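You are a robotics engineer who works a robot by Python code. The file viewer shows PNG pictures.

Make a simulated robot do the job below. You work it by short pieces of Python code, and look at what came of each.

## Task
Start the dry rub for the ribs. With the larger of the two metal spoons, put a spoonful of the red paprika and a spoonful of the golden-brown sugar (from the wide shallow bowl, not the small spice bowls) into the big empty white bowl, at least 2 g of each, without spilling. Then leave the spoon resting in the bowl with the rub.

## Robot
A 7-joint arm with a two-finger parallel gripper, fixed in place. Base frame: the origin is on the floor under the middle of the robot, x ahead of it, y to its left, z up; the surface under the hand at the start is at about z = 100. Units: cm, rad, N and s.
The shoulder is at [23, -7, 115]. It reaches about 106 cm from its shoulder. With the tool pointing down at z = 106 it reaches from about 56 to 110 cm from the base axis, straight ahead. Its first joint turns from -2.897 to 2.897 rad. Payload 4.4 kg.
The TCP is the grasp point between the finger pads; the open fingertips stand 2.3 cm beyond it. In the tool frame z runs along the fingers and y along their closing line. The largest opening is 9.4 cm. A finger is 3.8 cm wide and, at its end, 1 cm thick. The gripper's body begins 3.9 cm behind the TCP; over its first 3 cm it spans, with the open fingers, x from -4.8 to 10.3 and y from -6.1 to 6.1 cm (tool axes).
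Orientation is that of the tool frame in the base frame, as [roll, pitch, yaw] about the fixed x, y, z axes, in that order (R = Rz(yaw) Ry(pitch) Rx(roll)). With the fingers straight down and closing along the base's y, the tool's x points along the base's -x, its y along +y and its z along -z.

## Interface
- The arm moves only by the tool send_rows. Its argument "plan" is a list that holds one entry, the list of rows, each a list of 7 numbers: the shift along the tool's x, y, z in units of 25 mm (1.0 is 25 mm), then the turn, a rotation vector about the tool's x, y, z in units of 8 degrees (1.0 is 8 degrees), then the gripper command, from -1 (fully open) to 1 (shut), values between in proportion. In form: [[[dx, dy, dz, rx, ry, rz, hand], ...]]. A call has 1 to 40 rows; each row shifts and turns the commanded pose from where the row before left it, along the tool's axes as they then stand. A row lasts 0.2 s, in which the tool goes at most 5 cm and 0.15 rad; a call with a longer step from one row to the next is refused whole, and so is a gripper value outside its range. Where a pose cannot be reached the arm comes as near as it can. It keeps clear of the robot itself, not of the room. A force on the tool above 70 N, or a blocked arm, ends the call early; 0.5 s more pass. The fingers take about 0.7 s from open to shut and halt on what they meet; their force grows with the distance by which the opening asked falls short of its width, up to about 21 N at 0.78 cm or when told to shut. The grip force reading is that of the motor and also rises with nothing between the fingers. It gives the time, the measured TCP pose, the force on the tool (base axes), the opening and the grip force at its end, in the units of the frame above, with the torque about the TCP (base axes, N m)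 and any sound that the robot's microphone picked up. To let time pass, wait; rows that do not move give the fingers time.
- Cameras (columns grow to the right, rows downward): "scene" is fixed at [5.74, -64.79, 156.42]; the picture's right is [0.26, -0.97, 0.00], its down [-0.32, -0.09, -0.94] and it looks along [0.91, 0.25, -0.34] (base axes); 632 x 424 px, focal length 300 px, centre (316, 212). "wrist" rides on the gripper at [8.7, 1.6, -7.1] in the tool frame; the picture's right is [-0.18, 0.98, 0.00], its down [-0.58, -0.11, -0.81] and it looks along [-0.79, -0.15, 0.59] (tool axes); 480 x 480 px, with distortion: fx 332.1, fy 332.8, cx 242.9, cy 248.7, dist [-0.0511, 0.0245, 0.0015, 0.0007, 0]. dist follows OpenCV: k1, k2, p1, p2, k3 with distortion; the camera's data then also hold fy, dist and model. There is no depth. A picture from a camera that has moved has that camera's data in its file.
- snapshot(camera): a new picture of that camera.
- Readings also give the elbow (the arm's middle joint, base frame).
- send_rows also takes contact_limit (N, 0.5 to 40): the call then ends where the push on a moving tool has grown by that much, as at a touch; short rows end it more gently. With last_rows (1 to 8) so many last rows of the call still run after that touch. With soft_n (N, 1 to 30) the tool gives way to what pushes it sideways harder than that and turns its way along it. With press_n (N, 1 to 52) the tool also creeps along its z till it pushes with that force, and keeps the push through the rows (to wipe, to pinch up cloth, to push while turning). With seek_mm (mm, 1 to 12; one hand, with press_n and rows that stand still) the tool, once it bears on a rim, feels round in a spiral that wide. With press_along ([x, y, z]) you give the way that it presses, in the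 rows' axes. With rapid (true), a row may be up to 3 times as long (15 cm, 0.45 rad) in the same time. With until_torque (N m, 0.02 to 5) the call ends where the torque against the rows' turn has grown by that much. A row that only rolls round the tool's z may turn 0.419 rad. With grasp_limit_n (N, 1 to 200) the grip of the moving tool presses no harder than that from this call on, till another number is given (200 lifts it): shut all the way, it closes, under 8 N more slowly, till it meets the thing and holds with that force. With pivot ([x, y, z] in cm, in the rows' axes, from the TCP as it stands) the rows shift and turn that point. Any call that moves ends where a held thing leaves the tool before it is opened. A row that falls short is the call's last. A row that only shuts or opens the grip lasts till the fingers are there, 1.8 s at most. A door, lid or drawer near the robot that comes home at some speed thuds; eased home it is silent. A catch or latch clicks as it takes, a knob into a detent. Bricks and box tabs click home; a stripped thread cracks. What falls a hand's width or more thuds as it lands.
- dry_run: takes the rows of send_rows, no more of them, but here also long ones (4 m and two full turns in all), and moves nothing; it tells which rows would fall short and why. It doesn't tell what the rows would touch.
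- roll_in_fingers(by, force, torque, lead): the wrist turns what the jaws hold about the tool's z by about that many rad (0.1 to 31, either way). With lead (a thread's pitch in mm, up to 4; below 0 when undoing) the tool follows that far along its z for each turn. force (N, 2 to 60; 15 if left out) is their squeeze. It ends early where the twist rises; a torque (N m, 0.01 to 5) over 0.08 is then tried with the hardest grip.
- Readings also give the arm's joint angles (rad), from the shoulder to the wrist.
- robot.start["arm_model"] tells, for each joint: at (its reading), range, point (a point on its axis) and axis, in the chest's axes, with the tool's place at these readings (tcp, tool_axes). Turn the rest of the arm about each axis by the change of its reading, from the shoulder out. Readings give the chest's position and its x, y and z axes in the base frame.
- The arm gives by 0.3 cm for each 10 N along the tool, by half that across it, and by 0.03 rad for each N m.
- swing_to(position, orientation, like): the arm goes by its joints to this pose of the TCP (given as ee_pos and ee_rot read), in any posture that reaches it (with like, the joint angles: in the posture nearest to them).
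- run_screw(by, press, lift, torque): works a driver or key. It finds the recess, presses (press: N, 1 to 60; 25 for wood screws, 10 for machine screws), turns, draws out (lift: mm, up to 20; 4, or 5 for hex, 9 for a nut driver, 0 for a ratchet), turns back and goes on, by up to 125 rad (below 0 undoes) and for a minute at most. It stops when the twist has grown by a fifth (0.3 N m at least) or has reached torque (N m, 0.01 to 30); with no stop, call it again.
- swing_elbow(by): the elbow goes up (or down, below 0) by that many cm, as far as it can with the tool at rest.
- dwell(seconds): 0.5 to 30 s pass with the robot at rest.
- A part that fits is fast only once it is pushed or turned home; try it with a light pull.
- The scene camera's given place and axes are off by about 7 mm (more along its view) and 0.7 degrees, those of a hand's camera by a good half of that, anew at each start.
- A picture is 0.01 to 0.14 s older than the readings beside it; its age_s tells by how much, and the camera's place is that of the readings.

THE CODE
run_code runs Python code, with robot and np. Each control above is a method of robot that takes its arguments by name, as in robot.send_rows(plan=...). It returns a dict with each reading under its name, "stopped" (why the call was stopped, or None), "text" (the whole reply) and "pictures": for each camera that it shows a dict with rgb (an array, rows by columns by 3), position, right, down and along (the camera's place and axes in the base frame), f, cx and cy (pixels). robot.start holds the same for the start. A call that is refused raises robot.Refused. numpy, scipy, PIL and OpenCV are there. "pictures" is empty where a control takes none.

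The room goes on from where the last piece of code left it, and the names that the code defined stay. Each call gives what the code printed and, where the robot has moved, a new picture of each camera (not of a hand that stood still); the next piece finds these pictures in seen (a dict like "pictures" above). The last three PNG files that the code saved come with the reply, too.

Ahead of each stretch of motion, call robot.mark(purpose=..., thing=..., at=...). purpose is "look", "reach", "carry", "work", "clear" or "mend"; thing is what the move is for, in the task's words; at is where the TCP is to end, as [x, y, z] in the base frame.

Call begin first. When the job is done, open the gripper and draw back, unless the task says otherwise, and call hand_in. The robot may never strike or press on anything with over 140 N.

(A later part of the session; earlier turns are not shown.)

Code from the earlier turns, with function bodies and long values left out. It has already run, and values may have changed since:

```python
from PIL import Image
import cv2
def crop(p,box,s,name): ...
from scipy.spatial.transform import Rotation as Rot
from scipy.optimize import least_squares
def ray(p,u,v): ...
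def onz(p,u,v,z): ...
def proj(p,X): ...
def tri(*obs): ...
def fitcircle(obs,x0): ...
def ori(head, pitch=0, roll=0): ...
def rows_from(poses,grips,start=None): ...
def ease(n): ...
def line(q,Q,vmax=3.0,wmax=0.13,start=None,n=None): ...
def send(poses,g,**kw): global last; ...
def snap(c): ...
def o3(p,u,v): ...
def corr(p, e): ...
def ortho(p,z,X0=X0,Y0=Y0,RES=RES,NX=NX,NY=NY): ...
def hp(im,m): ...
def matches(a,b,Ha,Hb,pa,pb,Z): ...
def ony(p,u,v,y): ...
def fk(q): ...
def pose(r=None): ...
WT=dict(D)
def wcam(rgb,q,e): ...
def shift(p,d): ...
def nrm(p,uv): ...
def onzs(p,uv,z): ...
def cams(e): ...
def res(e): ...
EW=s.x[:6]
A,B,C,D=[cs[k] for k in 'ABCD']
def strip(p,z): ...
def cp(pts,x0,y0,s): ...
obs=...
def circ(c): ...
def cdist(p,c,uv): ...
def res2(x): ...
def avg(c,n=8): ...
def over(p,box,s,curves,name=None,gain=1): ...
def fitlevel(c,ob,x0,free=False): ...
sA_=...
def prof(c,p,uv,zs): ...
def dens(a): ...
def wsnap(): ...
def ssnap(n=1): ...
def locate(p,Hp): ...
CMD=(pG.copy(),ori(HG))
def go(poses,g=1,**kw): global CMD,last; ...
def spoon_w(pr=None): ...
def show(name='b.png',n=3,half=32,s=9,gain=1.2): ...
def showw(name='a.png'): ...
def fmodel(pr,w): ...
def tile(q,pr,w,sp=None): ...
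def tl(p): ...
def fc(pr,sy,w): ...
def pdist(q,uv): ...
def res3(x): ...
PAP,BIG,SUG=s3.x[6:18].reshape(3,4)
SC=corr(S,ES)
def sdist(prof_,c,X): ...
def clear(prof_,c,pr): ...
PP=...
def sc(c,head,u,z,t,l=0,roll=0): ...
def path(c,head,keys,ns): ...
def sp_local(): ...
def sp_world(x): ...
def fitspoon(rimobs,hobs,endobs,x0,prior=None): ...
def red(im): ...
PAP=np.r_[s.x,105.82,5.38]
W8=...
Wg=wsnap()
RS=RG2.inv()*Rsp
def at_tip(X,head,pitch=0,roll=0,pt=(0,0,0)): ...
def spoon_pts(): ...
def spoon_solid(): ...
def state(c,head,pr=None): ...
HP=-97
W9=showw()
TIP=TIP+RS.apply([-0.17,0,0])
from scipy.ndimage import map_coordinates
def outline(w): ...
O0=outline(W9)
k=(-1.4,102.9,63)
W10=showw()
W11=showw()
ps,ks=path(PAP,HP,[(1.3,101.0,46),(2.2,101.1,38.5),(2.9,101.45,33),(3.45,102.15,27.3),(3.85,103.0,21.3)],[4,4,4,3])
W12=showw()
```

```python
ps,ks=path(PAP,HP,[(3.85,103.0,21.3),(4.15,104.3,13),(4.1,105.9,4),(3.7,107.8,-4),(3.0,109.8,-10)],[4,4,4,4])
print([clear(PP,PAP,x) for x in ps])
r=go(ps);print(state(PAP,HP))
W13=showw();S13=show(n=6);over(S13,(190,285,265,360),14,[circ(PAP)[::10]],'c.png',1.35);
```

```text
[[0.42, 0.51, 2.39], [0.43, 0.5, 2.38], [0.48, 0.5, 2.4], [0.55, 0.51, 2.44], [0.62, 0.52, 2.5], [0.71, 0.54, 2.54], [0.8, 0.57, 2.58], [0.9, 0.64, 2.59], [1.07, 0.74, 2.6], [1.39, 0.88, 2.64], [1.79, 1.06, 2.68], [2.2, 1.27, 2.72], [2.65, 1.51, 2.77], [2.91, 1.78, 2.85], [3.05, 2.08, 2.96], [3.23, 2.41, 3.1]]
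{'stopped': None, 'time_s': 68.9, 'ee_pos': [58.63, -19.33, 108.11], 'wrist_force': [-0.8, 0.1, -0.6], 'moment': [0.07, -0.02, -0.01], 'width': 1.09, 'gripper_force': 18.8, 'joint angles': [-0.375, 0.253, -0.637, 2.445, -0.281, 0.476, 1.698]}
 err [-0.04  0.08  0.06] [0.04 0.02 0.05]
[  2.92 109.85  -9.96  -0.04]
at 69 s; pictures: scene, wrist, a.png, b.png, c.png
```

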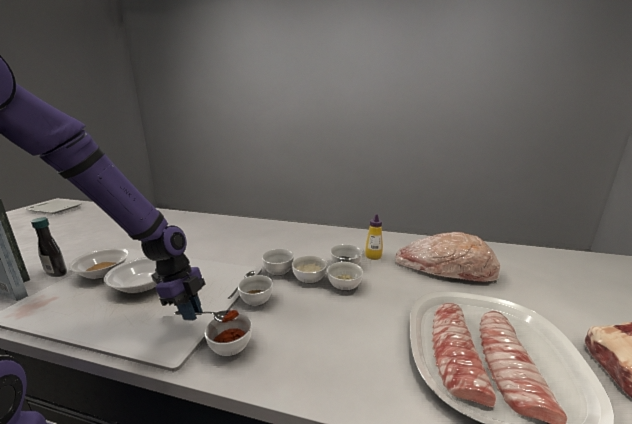

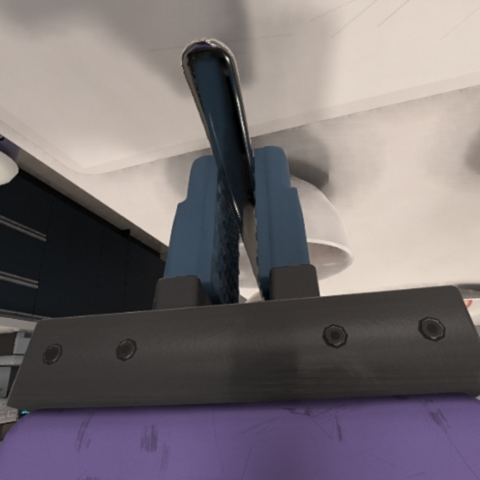

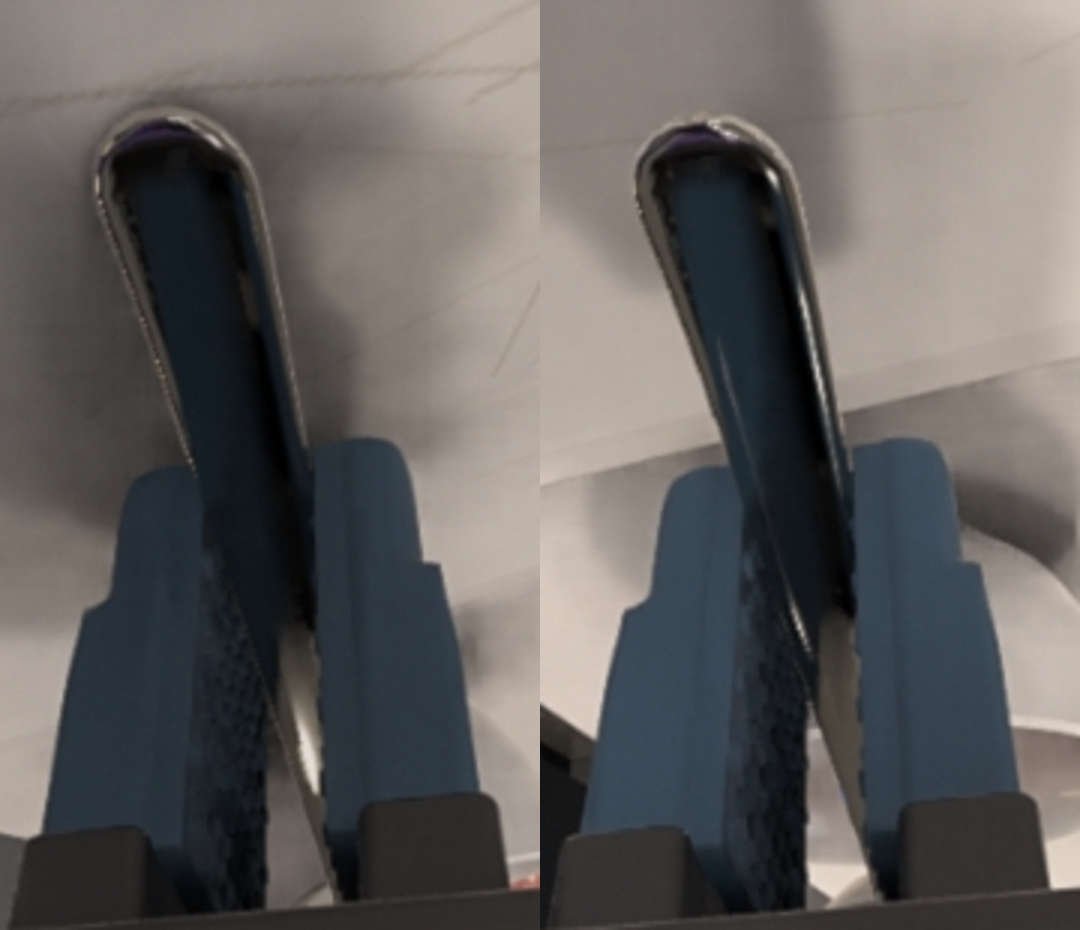

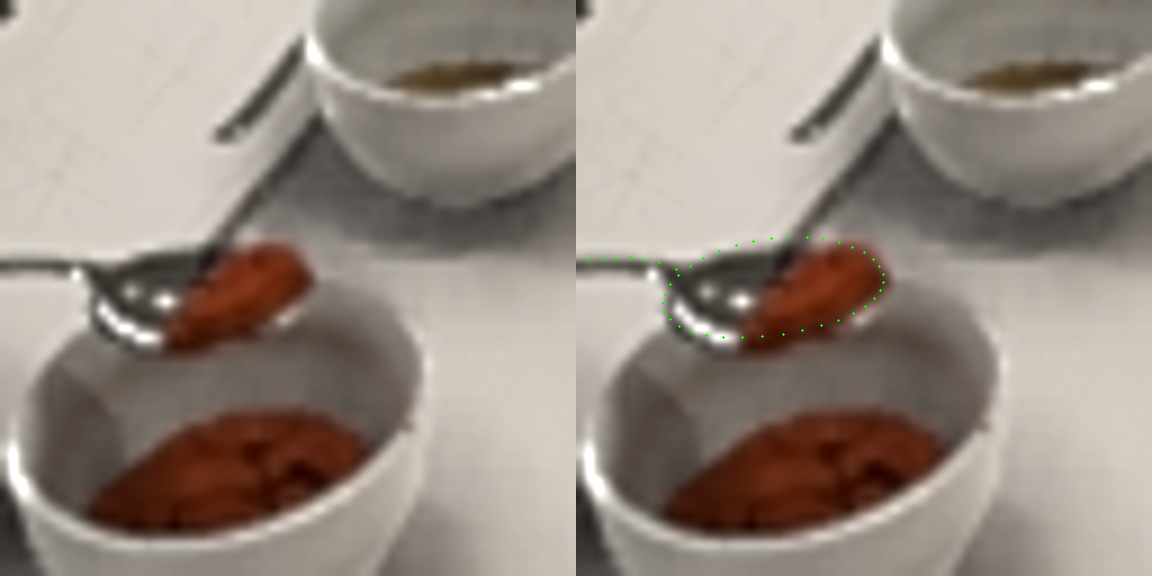

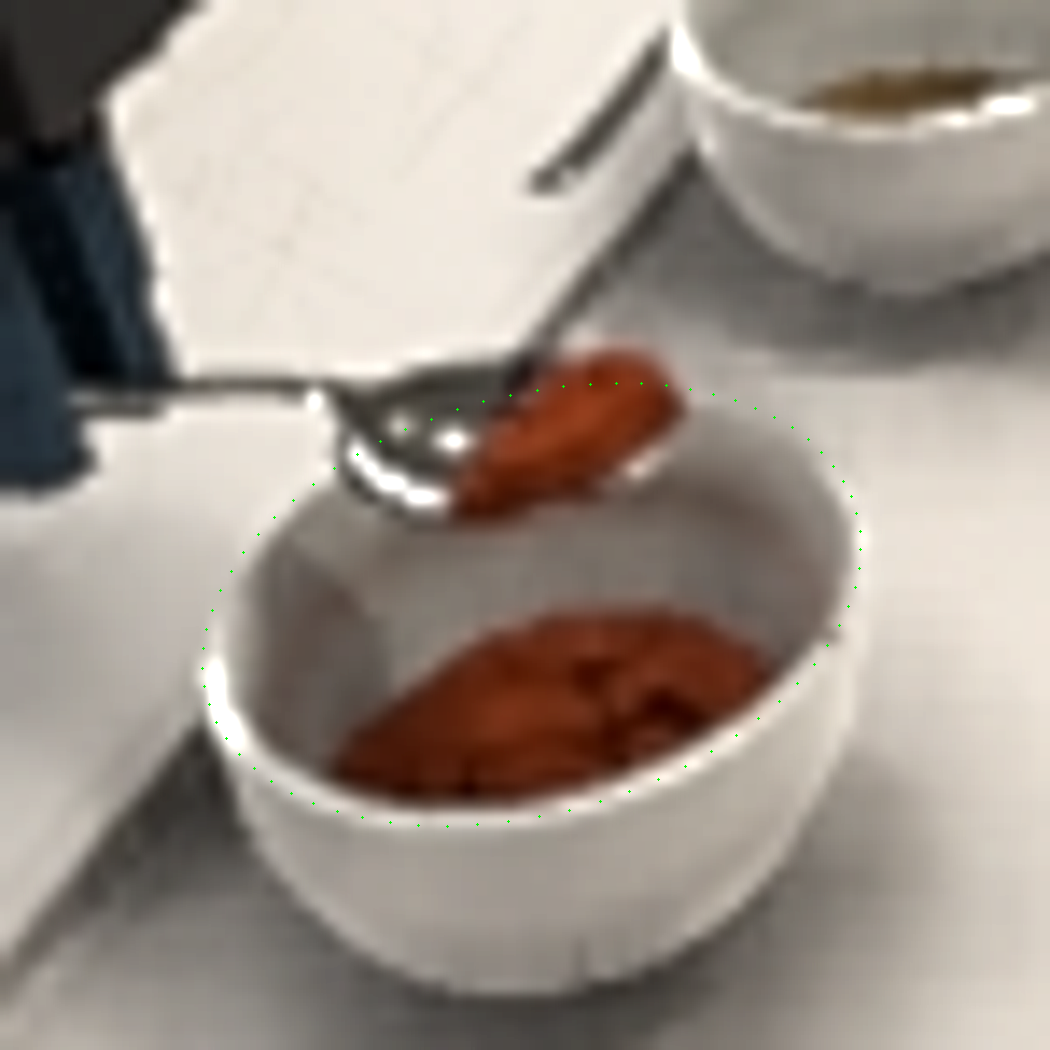

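```python
BP=[(0,101.7),(3.9,101.7),(5.3,102.25),(6.6,103.15),(7.6,104.2),(8.3,105.3),(8.75,106.25),(9.5,106.25)]
def smooth(t): return t**3*(10-15*t+6*t*t)
def carry(a,b,n,lift):
    # a,b: tip x,y,z, heading, pitch
    a,b=np.array(a,float),np.array(b,float);out=[]
    for t in np.arange(1,n+1)/n:
        s=0.5*smooth(t)+0.5*(3*t*t-2*t**3);k=a+(b-a)*s;k[2]+=lift*np.sin(np.pi*t)**2
        out.append(at_tip(k[:3],k[3],k[4]))
    return out
HB=-75
a=np.r_[CMD[0]+CMD[1].apply(TIP),HP,-10];pb=sc(BIG,HB,2,111.8,-4);b=np.r_[pb[0]+pb[1].apply(TIP),HB,-4]
ps=carry(a,b,28,1.5)
print([min(clear(BP,BIG,x)+clear(PP,PAP,x)) for x in ps])
dk=[(2,111.8,-4),(1.8,107.5,14),(1.2,104,32),(0.3,103.1,58),(-0.3,103.3,86)]
pd_,_=path(BIG,HB,dk,[5,5,5,6]);print([min(clear(BP,BIG,x)) for x in pd_])
dr=robot.dry_run(plan=[rows_from(ps[1::2]+pd_,1,start=CMD)])['text'];print(dr)
if 'every row' in dr:
    robot.mark(purpose='carry',thing='the spoonful of red paprika, to the big white bowl',at=ps[-1][0].round(1).tolist())
    r=go(ps);print(state(BIG,HB))
    W14=showw();S14=show(n=2);over(S14,(100,240,290,375),7,[],'c.png',1.25)
```

```text
[2.47, 2.63, 2.91, 2.79, 2.7, 2.81, 3.12, 3.79, 4.85, 6.34, 5.22, 3.58, 2.46, 2.27, 2.44, 2.6, 2.74, 2.86, 2.86, 2.85, 2.83, 2.87, 3.02, 3.12, 3.18, 3.21, 3.22, 3.22]
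[3.06, 2.94, 2.85, 2.78, 2.75, 2.65, 2.51, 2.41, 2.47, 2.13, 1.91, 1.71, 1.55, 1.43, 1.39, 1.4, 1.41, 1.42, 1.46, 1.52, 1.6]
every row is in reach
{'stopped': None, 'time_s': 75.9, 'ee_pos': [69.61, 21.04, 111.53], 'wrist_force': [-1.5, 0.1, -0.9], 'moment': [0.03, -0.02, 0.0], 'width': 1.1, 'gripper_force': 18.6, 'joint angles': [-0.812, 0.442, -0.269, 1.937, -0.073, 0.834, 1.923]}
 err [-0.13 -0.06  0.  ] [-0.15  0.03  0.12]
[  2.03 111.84  -4.13  -0.11]
at 76 s; pictures: scene, wrist, a.png, b.png, c.png
```

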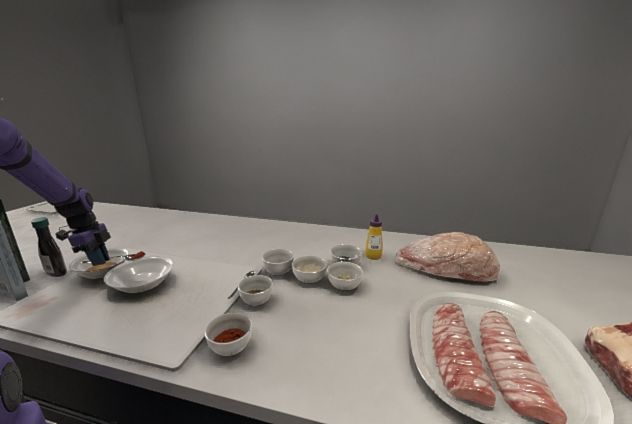

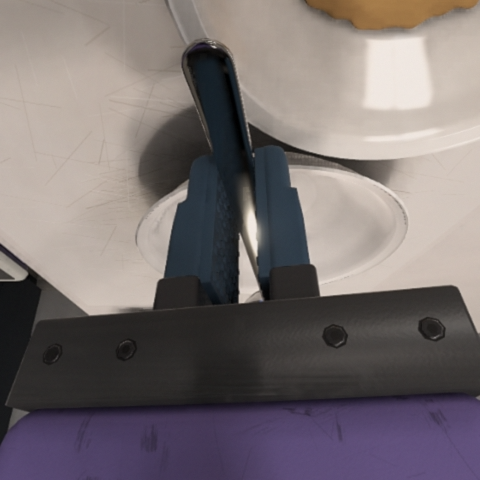

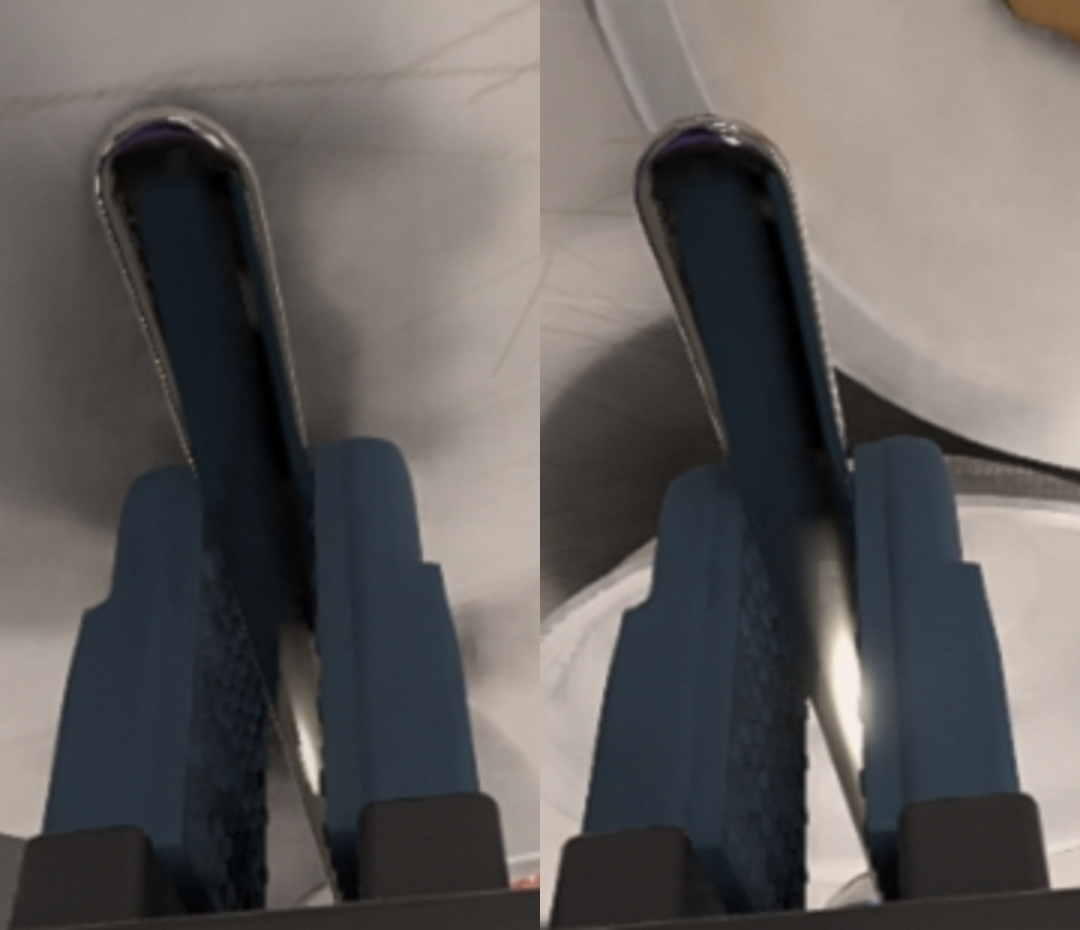

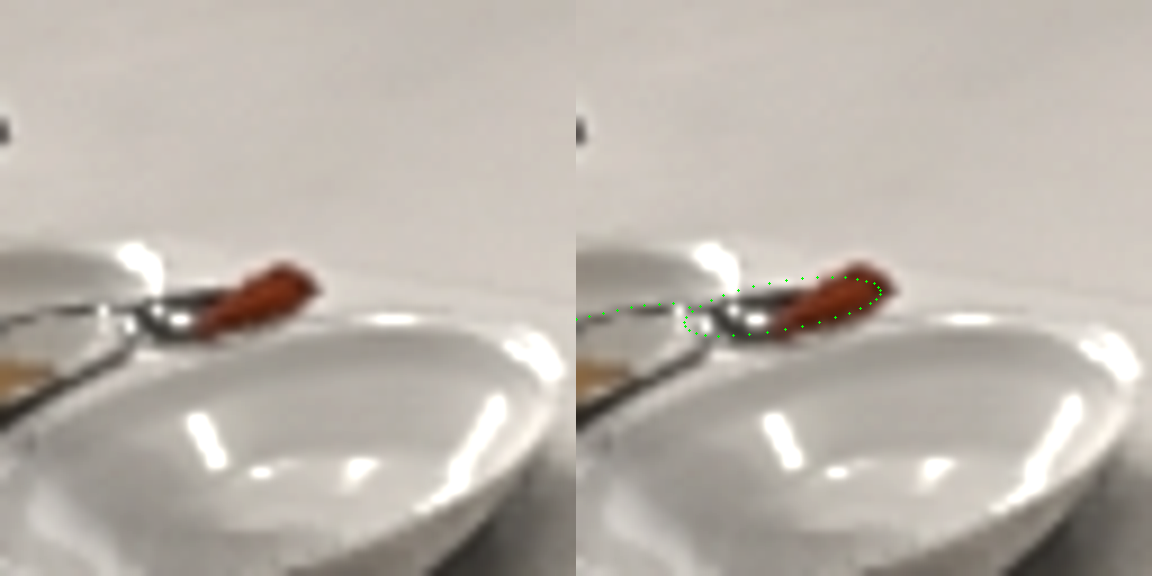

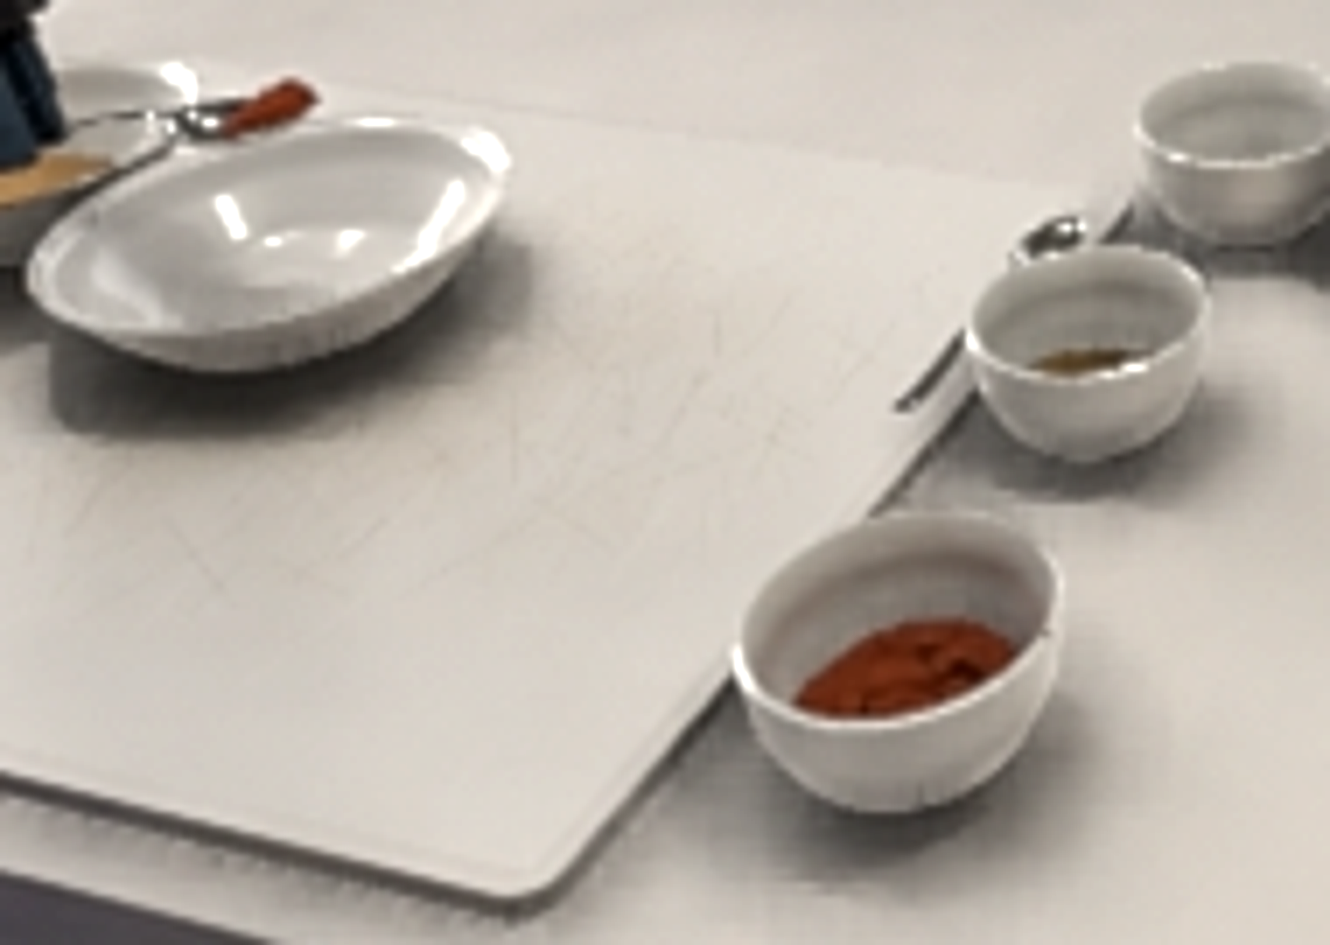

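```python
P14=pose()
over(W14,(110,0,480,310),3,[circ(BIG)[::6],circ(SUG)[::6][(proj(W14,circ(SUG)[::6])**2).sum(1)<1e6]],'c.png',1.1)
robot.mark(purpose='work',thing='tip the red paprika into the big white bowl',at=pd_[-1][0].round(1).tolist())
r=go(pd_);print(state(BIG,HB))
W15=showw();S15=show(n=4);P15=pose()
```

```text
{'stopped': None, 'time_s': 81.4, 'ee_pos': [72.64, 9.94, 117.32], 'wrist_force': [0.5, -0.3, -0.4], 'moment': [-0.02, 0.02, 0.01], 'width': 1.09, 'gripper_force': 19.0, 'joint angles': [0.215, 0.559, 0.274, 2.016, 1.189, 1.443, 0.607]}
 err [-0.06  0.03 -0.09] [-0.07  0.07 -0.07]
[ -0.33 103.21  85.94  -0.07]
at 82 s; pictures: scene, wrist, c.png, a.png, b.png
```

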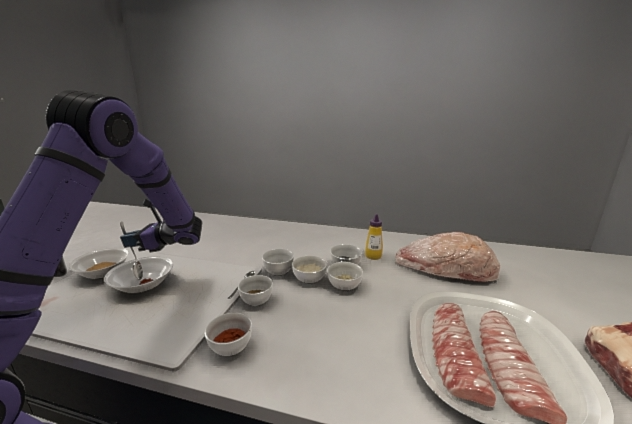

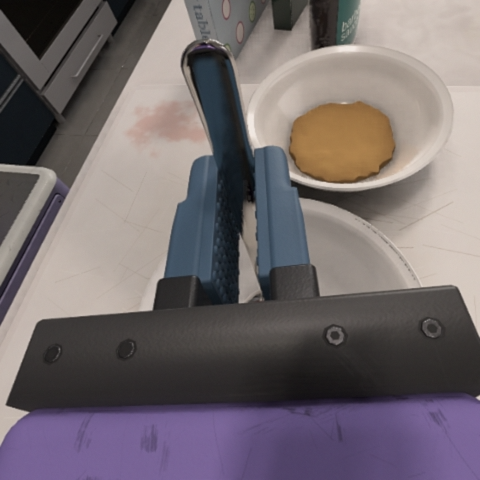

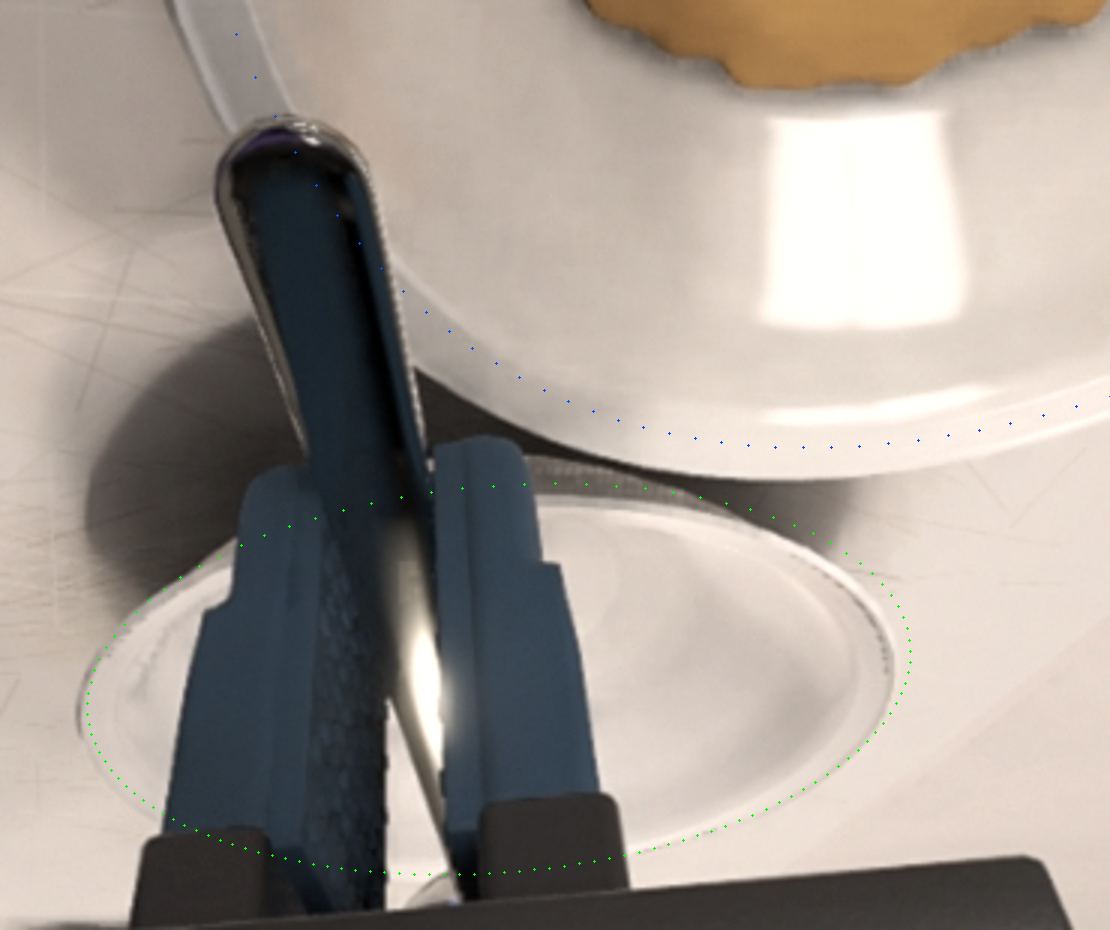

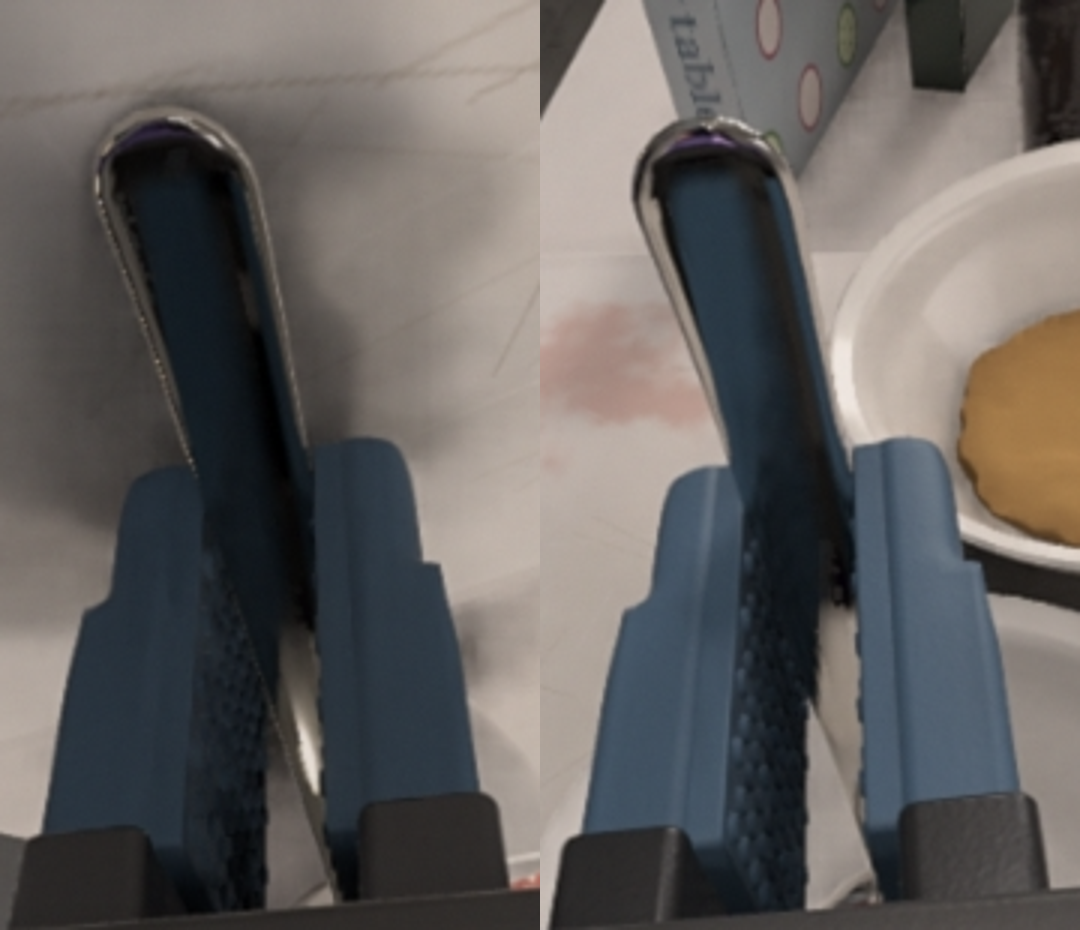

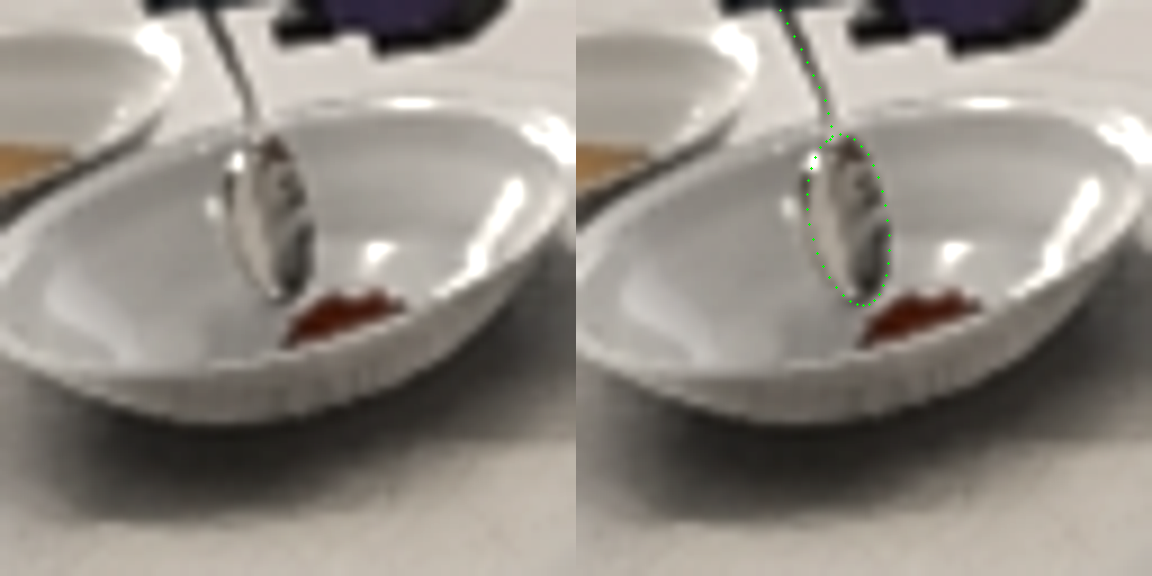

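```python
over(W15,(235,30,475,300),5,[circ(SUG)[::8],circ(BIG)[::8]],'a.png',1.15)
crop(W15,(130,0,400,100),4,'b.png')
```

```text
at 82 s; pictures: a.png, b.png
```

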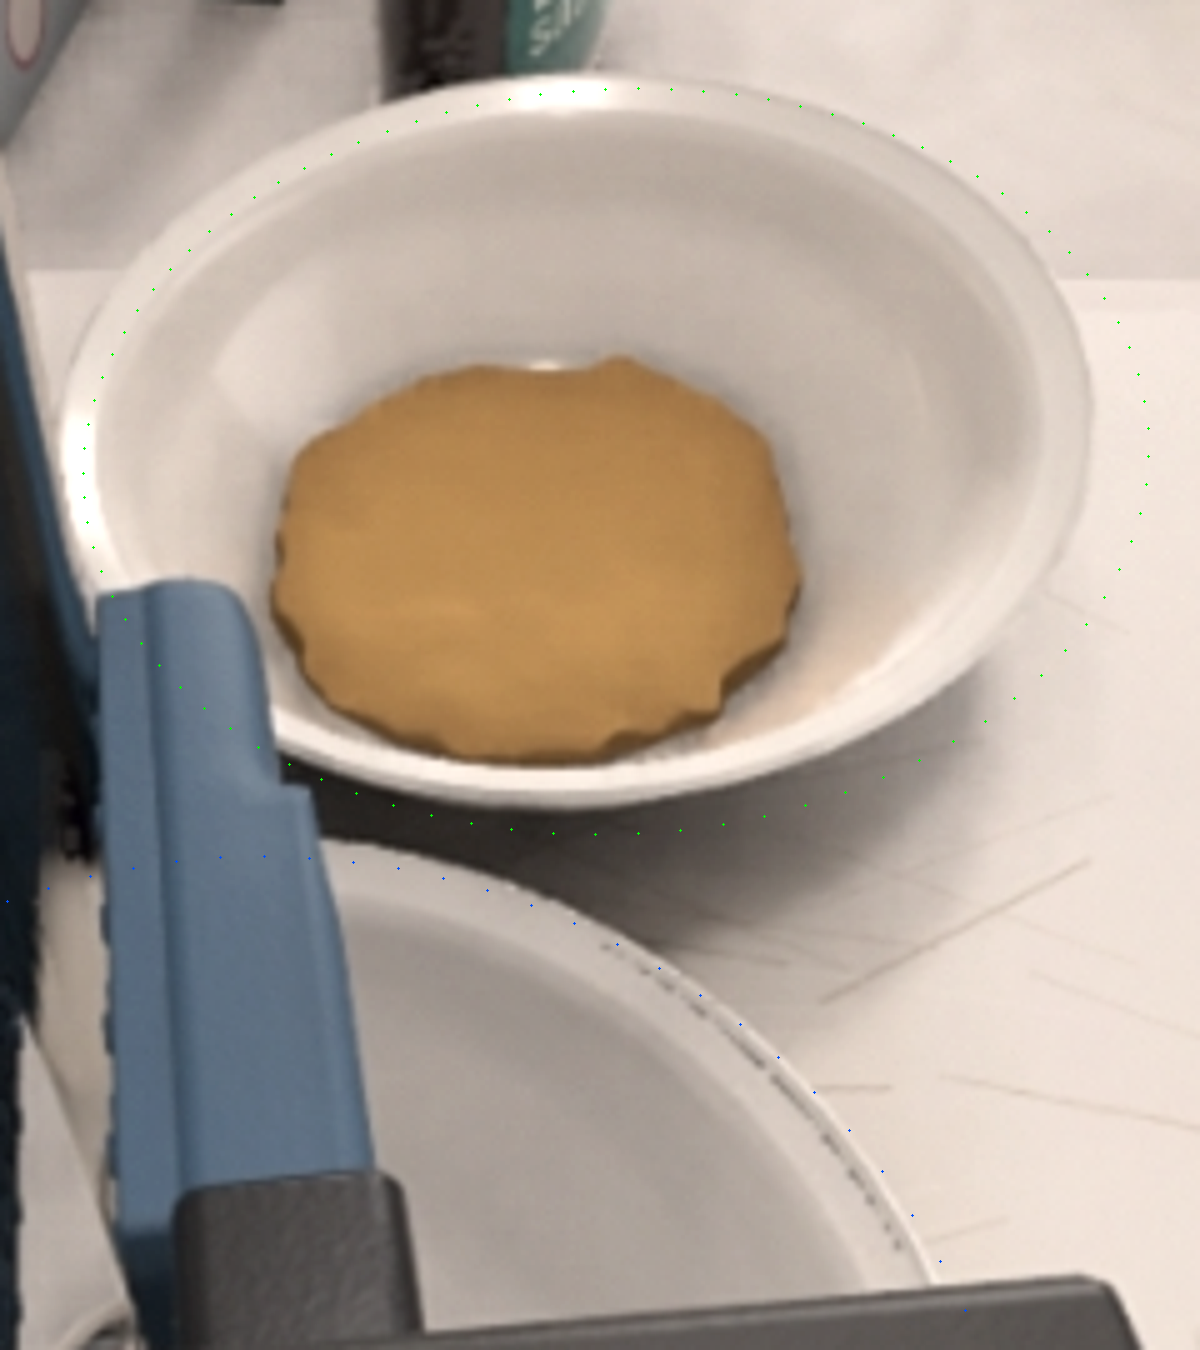

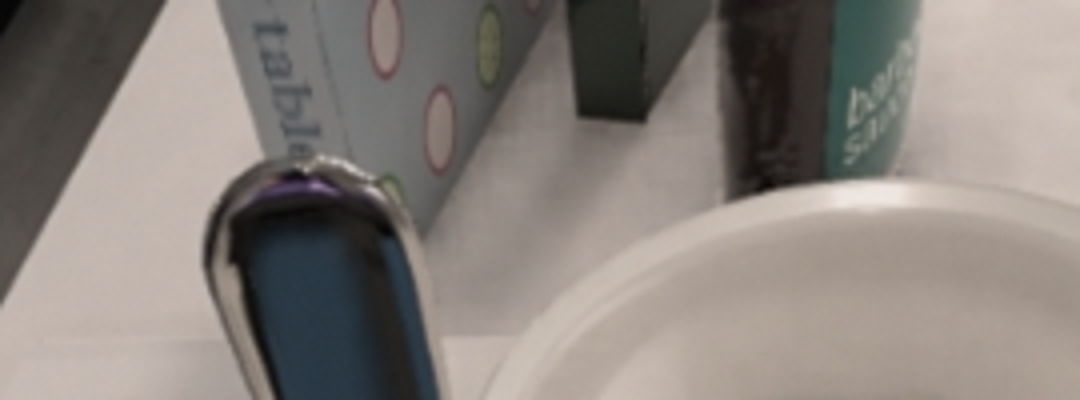

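```python
s15=cp([(60,450),(80,345),(140,255),(250,165),(380,103),(540,73),(700,80),(850,115),(980,190),(1065,290),(1096,410),(1070,540),(985,660),(860,745),(720,795),(560,812),(400,792),(290,752),(85,570)],235,30,5)
s14=cp([(168,0),(195,68),(228,130),(420,372),(500,420),(600,458),(720,478),(850,476),(1000,455),(1100,428)],110,0,3)
b15=cp([(330,840),(420,853),(520,886),(620,937),(720,1008),(810,1095),(880,1188),(935,1278)],235,30,5)
b14=cp([(76,710),(100,650),(160,598),(225,562),(560,494),(660,502),(760,526),(850,578),(898,660),(870,735),(790,797),(690,840),(110,780)],110,0,3)
def fitc(ob,x0):
    s=least_squares(lambda x:np.concatenate([cdist(p,x,uv)*np.linalg.norm(p['position']-x[:3])/332 for p,uv in ob]),x0);print(s.x.round(2),np.std(s.fun).round(3));return s.x
SUG=fitc([(A,obs['sug'][0][1]),(W14,s14),(W15,s15)],SUG)
BIG=fitc([(A,obs['big'][0][1]),(B,obs['big'][1][1]),(W14,b14),(W15,b15)],BIG)
g15=cp([(272,595),(280,510),(300,450),(380,398),(470,364),(550,370),(625,357),(700,395),(768,440),(803,580),(785,645),(720,712),(620,755),(520,765),(420,750),(335,708),(300,660)],235,30,5)
g14=cp([(590,12),(660,48),(740,86),(830,86),(915,80),(960,50),(1040,25),(1100,15)],110,0,3)
print('sugar edge',fitc([(A,sA_),(W14,g14),(W15,g15)],[*SUG[:2],102.7,4.9]))
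print(fitlevel(SUG,[(W15,g15)],[103,4.5]),fitlevel(SUG,[(A,sA_)],[103,4.5]))
bfl=cp([(328,410),(365,315),(490,255),(610,295),(668,400),(625,500),(500,567),(385,520)],140,25,5)
print('big floor',fitlevel(BIG,[(A,bfl)],[102,4]))
print('2nd ring',fitlevel(BIG,[(A,cp([(255,420),(320,270),(490,200),(660,265),(735,410),(690,550),(500,635),(330,580)],140,25,5))],[102,5]))
print('box',onz(W15,*cp([(428,235)],130,0,4)[0],100),'green box',onz(W15,*cp([(645,122)],130,0,4)[0],100))
zs=np.arange(101,106.5,.5);print(zs)
cS=fitlevel(SUG,[(SC,obs['sug'][1][1])],[106,8.5],True);print(cS)
```

```text
[ 74.85  27.93 106.7    8.3 ] 0.073
[ 72.4    9.37 106.43   9.43] 0.091
[ 74.85  28.08 102.93   4.88] 0.162
sugar edge [ 74.84887603  28.0752482  102.93465701   4.88175804]
(array([103.13,   4.89]), np.float64(1.21)) (array([103.13,   4.91]), np.float64(0.83))
big floor (array([101.74,   3.89]), np.float64(0.65))
2nd ring (array([102.72,   5.46]), np.float64(0.6))
box [ 60.13488086  44.18842372 100.        ] green box [ 66.42500823  49.79453105 100.        ]
[101.  101.5 102.  102.5 103.  103.5 104.  104.5 105.  105.5 106. ]
(array([129.19,   4.48, -31.75, -43.22]), np.float64(0.52))
at 82 s; pictures: none, as the robot has not moved
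```

```python
Image.fromarray(np.vstack([np.hstack([over(w,(228,262,278,312),6,[],gain=1.3) for w in ws]) for ws in ((W8,Wg,W9,W11),(W12,W13,W14,W15))])).save('a.png')
def grid(w):
    im=over(w,(175,28,245,88),5,[],gain=1.3);im[40,::3]=(0,255,0);im[::3,30]=(0,255,0);return im
Image.fromarray(np.vstack([np.hstack([grid(w) for w in ws]) for ws in ((W8,Wg,W9,W11),(W12,W13,W14,W15))])).save('b.png')
def tile2(q,pr):
    c=proj(q,pr[0]+pr[1].apply([-5,0,1]))[0].astype(int);box=(c[0]-36,c[1]-30,c[0]+36,c[1]+36)
    return over(q,box,9,[fmodel(pr,1.1),spoon_w(pr)],gain=1.5)
Image.fromarray(np.hstack([tile2(S14,P14),tile2(S15,P15)])).save('c.png')
```

```text
at 82 s; pictures: a.png, b.png, c.png
```

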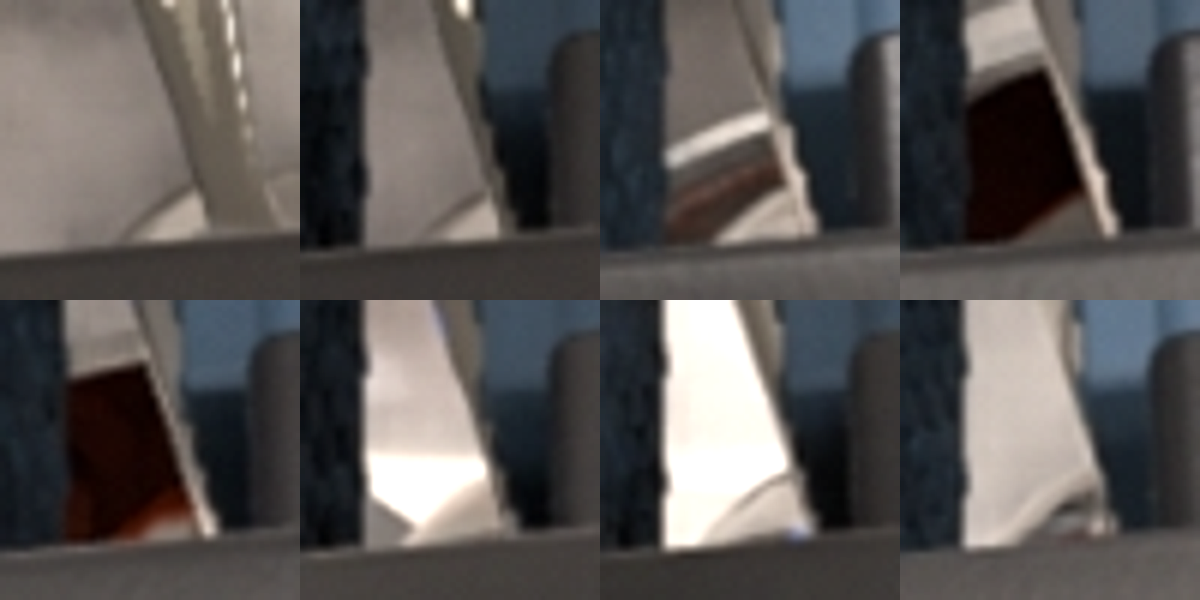

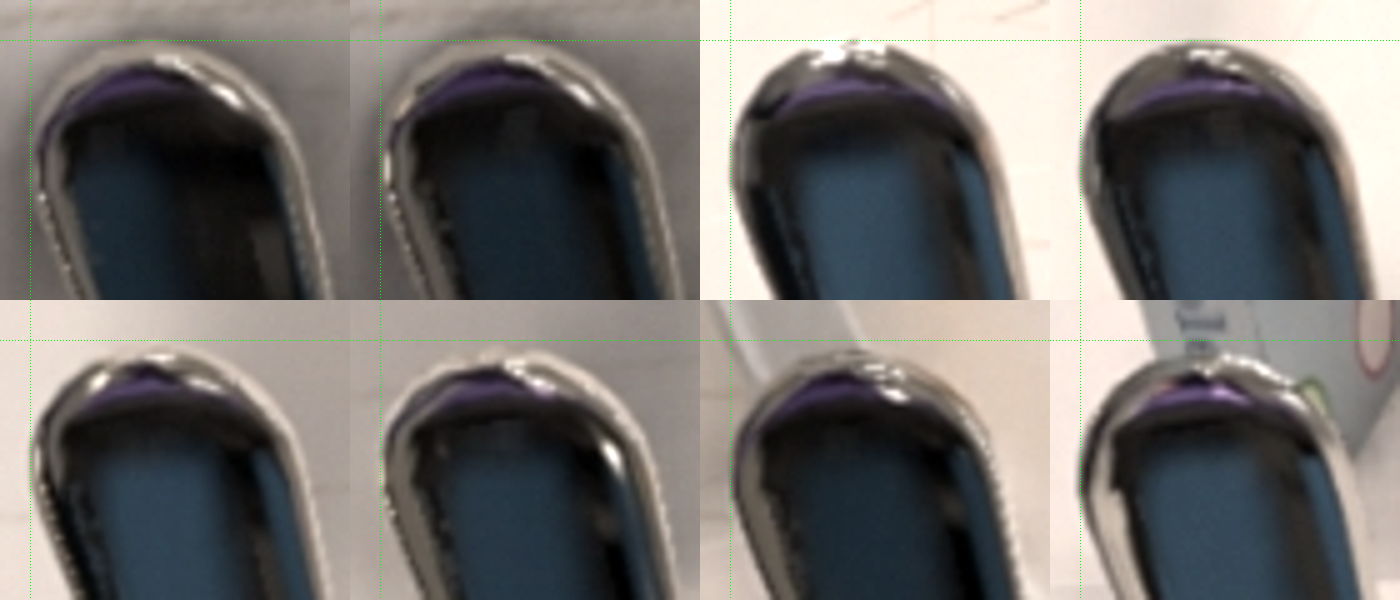

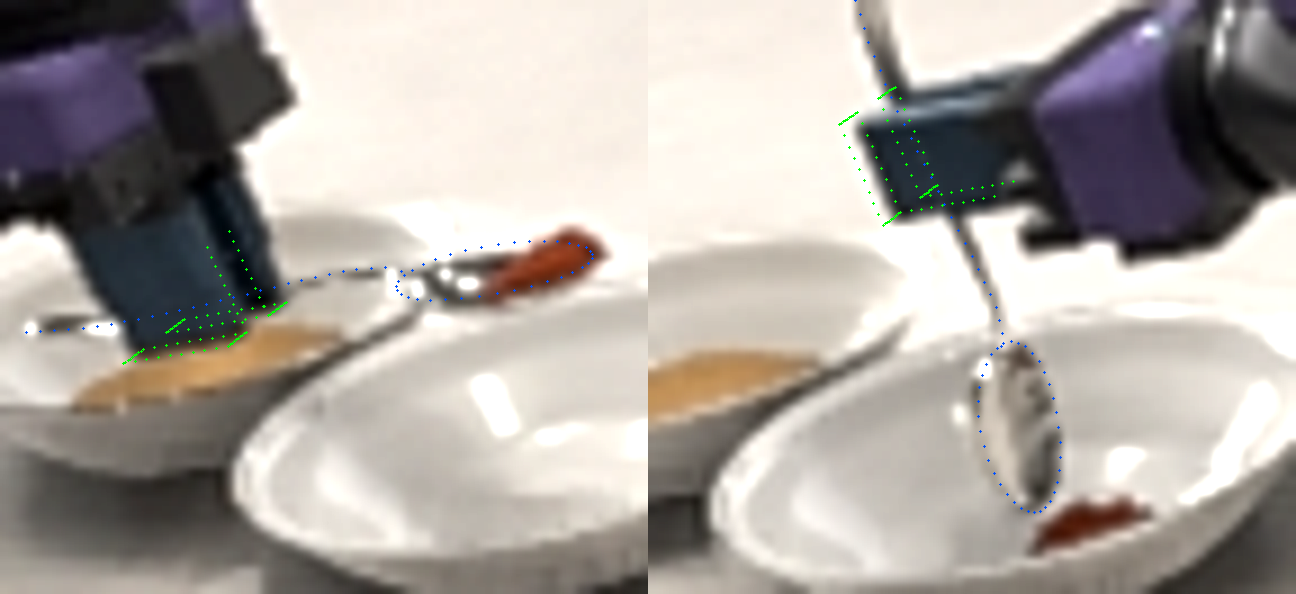

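```python
def droop(deg):
    global TIP,RS
    Rr=Rot.from_euler('y',deg,degrees=True);c=np.array([1.7,0,1.35]);TIP=c+Rr.apply(TIP-c);RS=Rr*RS;print(TIP)
droop(1.5)
def camat(pr):
    w=corr(WT,EW);w['position']=pr[0]+pr[1].apply(w['position'])
    for k in ('right','down','along'): w[k]=pr[1].apply(w[k])
    return w
m=red(S15['rgb'])>1.35;m[:270]=0;m[292:]=0;m[:,:130]=0;m[:,165:]=0;vv,uu=np.nonzero(m)
pp=onzs(S15,np.c_[uu-1,vv+.3],102.1);PC=pp.mean(0);print(PC,pp.min(0),pp.max(0))
ring=circ([*PC,3.0])[::60]
for t,h,pi_ in [((66,15,117),-70,15),((66,17,116),-70,10),((64,17,117),-60,15),((65,19,118),-5,20),((64,21,117),-5,20),((65,20,117),0,25),((64,22,116),0,25),((65,19,116),5,20)]:
    pr=(np.array(t,float),ori(h,pi_));q=proj(camat(pr),ring);print(t,h,pi_,q.min(0).round(),q.max(0).round(),(pr[0]+pr[1].apply(TIP)).round(1))
```

```text
[-13.8910369   -0.03072882   2.50627239]
[ 73.13556769   9.18161516 102.1       ] [ 72.12722866   7.93888898 102.1       ] [ 74.22864077  10.12140262 102.1       ]
(66, 15, 117) -70 15 [291. 164.] [364. 226.] [ 70.3   3.  111. ]
(66, 17, 116) -70 10 [283. 175.] [355. 233.] [ 70.5   4.5 111.1]
(64, 17, 117) -60 15 [285. 203.] [354. 257.] [ 70.4   5.9 111. ]
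(65, 19, 118) -5 20 [144. 210.] [207. 264.] [ 77.1  17.9 110.9]
(64, 21, 117) -5 20 [125. 230.] [189. 281.] [ 76.1  19.9 109.9]
(65, 20, 117) 0 25 [122. 225.] [186. 283.] [ 76.5  20.  108.9]
(64, 22, 116) 0 25 [101. 244.] [165. 299.] [ 75.5  22.  107.9]
(65, 19, 116) 5 20 [115. 204.] [183. 264.] [ 77.2  20.  108.9]
at 82 s; pictures: none, as the robot has not moved
```

```python
tgt=(np.array([65.3,15.5,116.5]),ori(-70,14))
ps=line(*tgt,start=CMD,wmax=.125);print([min(clear(BP,BIG,x)) for x in ps])
robot.mark(purpose='carry',thing='the larger metal spoon, out of the big white bowl',at=tgt[0].tolist())
r=go(ps)
W16=wsnap();S16=ssnap(3);P16=pose()
c=proj(W16,[72.7,8.5,102])[0].astype(int);bx=(c[0]-55,c[1]-50,c[0]+55,c[1]+50);print(bx)
over(W16,bx,9,[],'a.png',1.3);
```

```text
[1.53, 1.58, 1.75, 2.09, 2.63, 2.96, 3.12, 3.1, 3.19, 3.66, 4.27, 4.8]
{'stopped': None, 'time_s': 84.4, 'ee_pos': [65.31, 15.51, 116.55], 'wrist_force': [0.4, 0.2, -0.9], 'moment': [0.05, 0.0, 0.02], 'width': 1.09, 'gripper_force': 18.8, 'joint angles': [-0.307, 0.232, 0.105, 2.105, 0.309, 0.813, 1.417]}
 err [ 0.   -0.01 -0.  ] [ 0.2  -0.04 -0.03]
(np.int64(270), np.int64(159), np.int64(380), np.int64(259))
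at 84 s; pictures: scene, wrist, a.png
```

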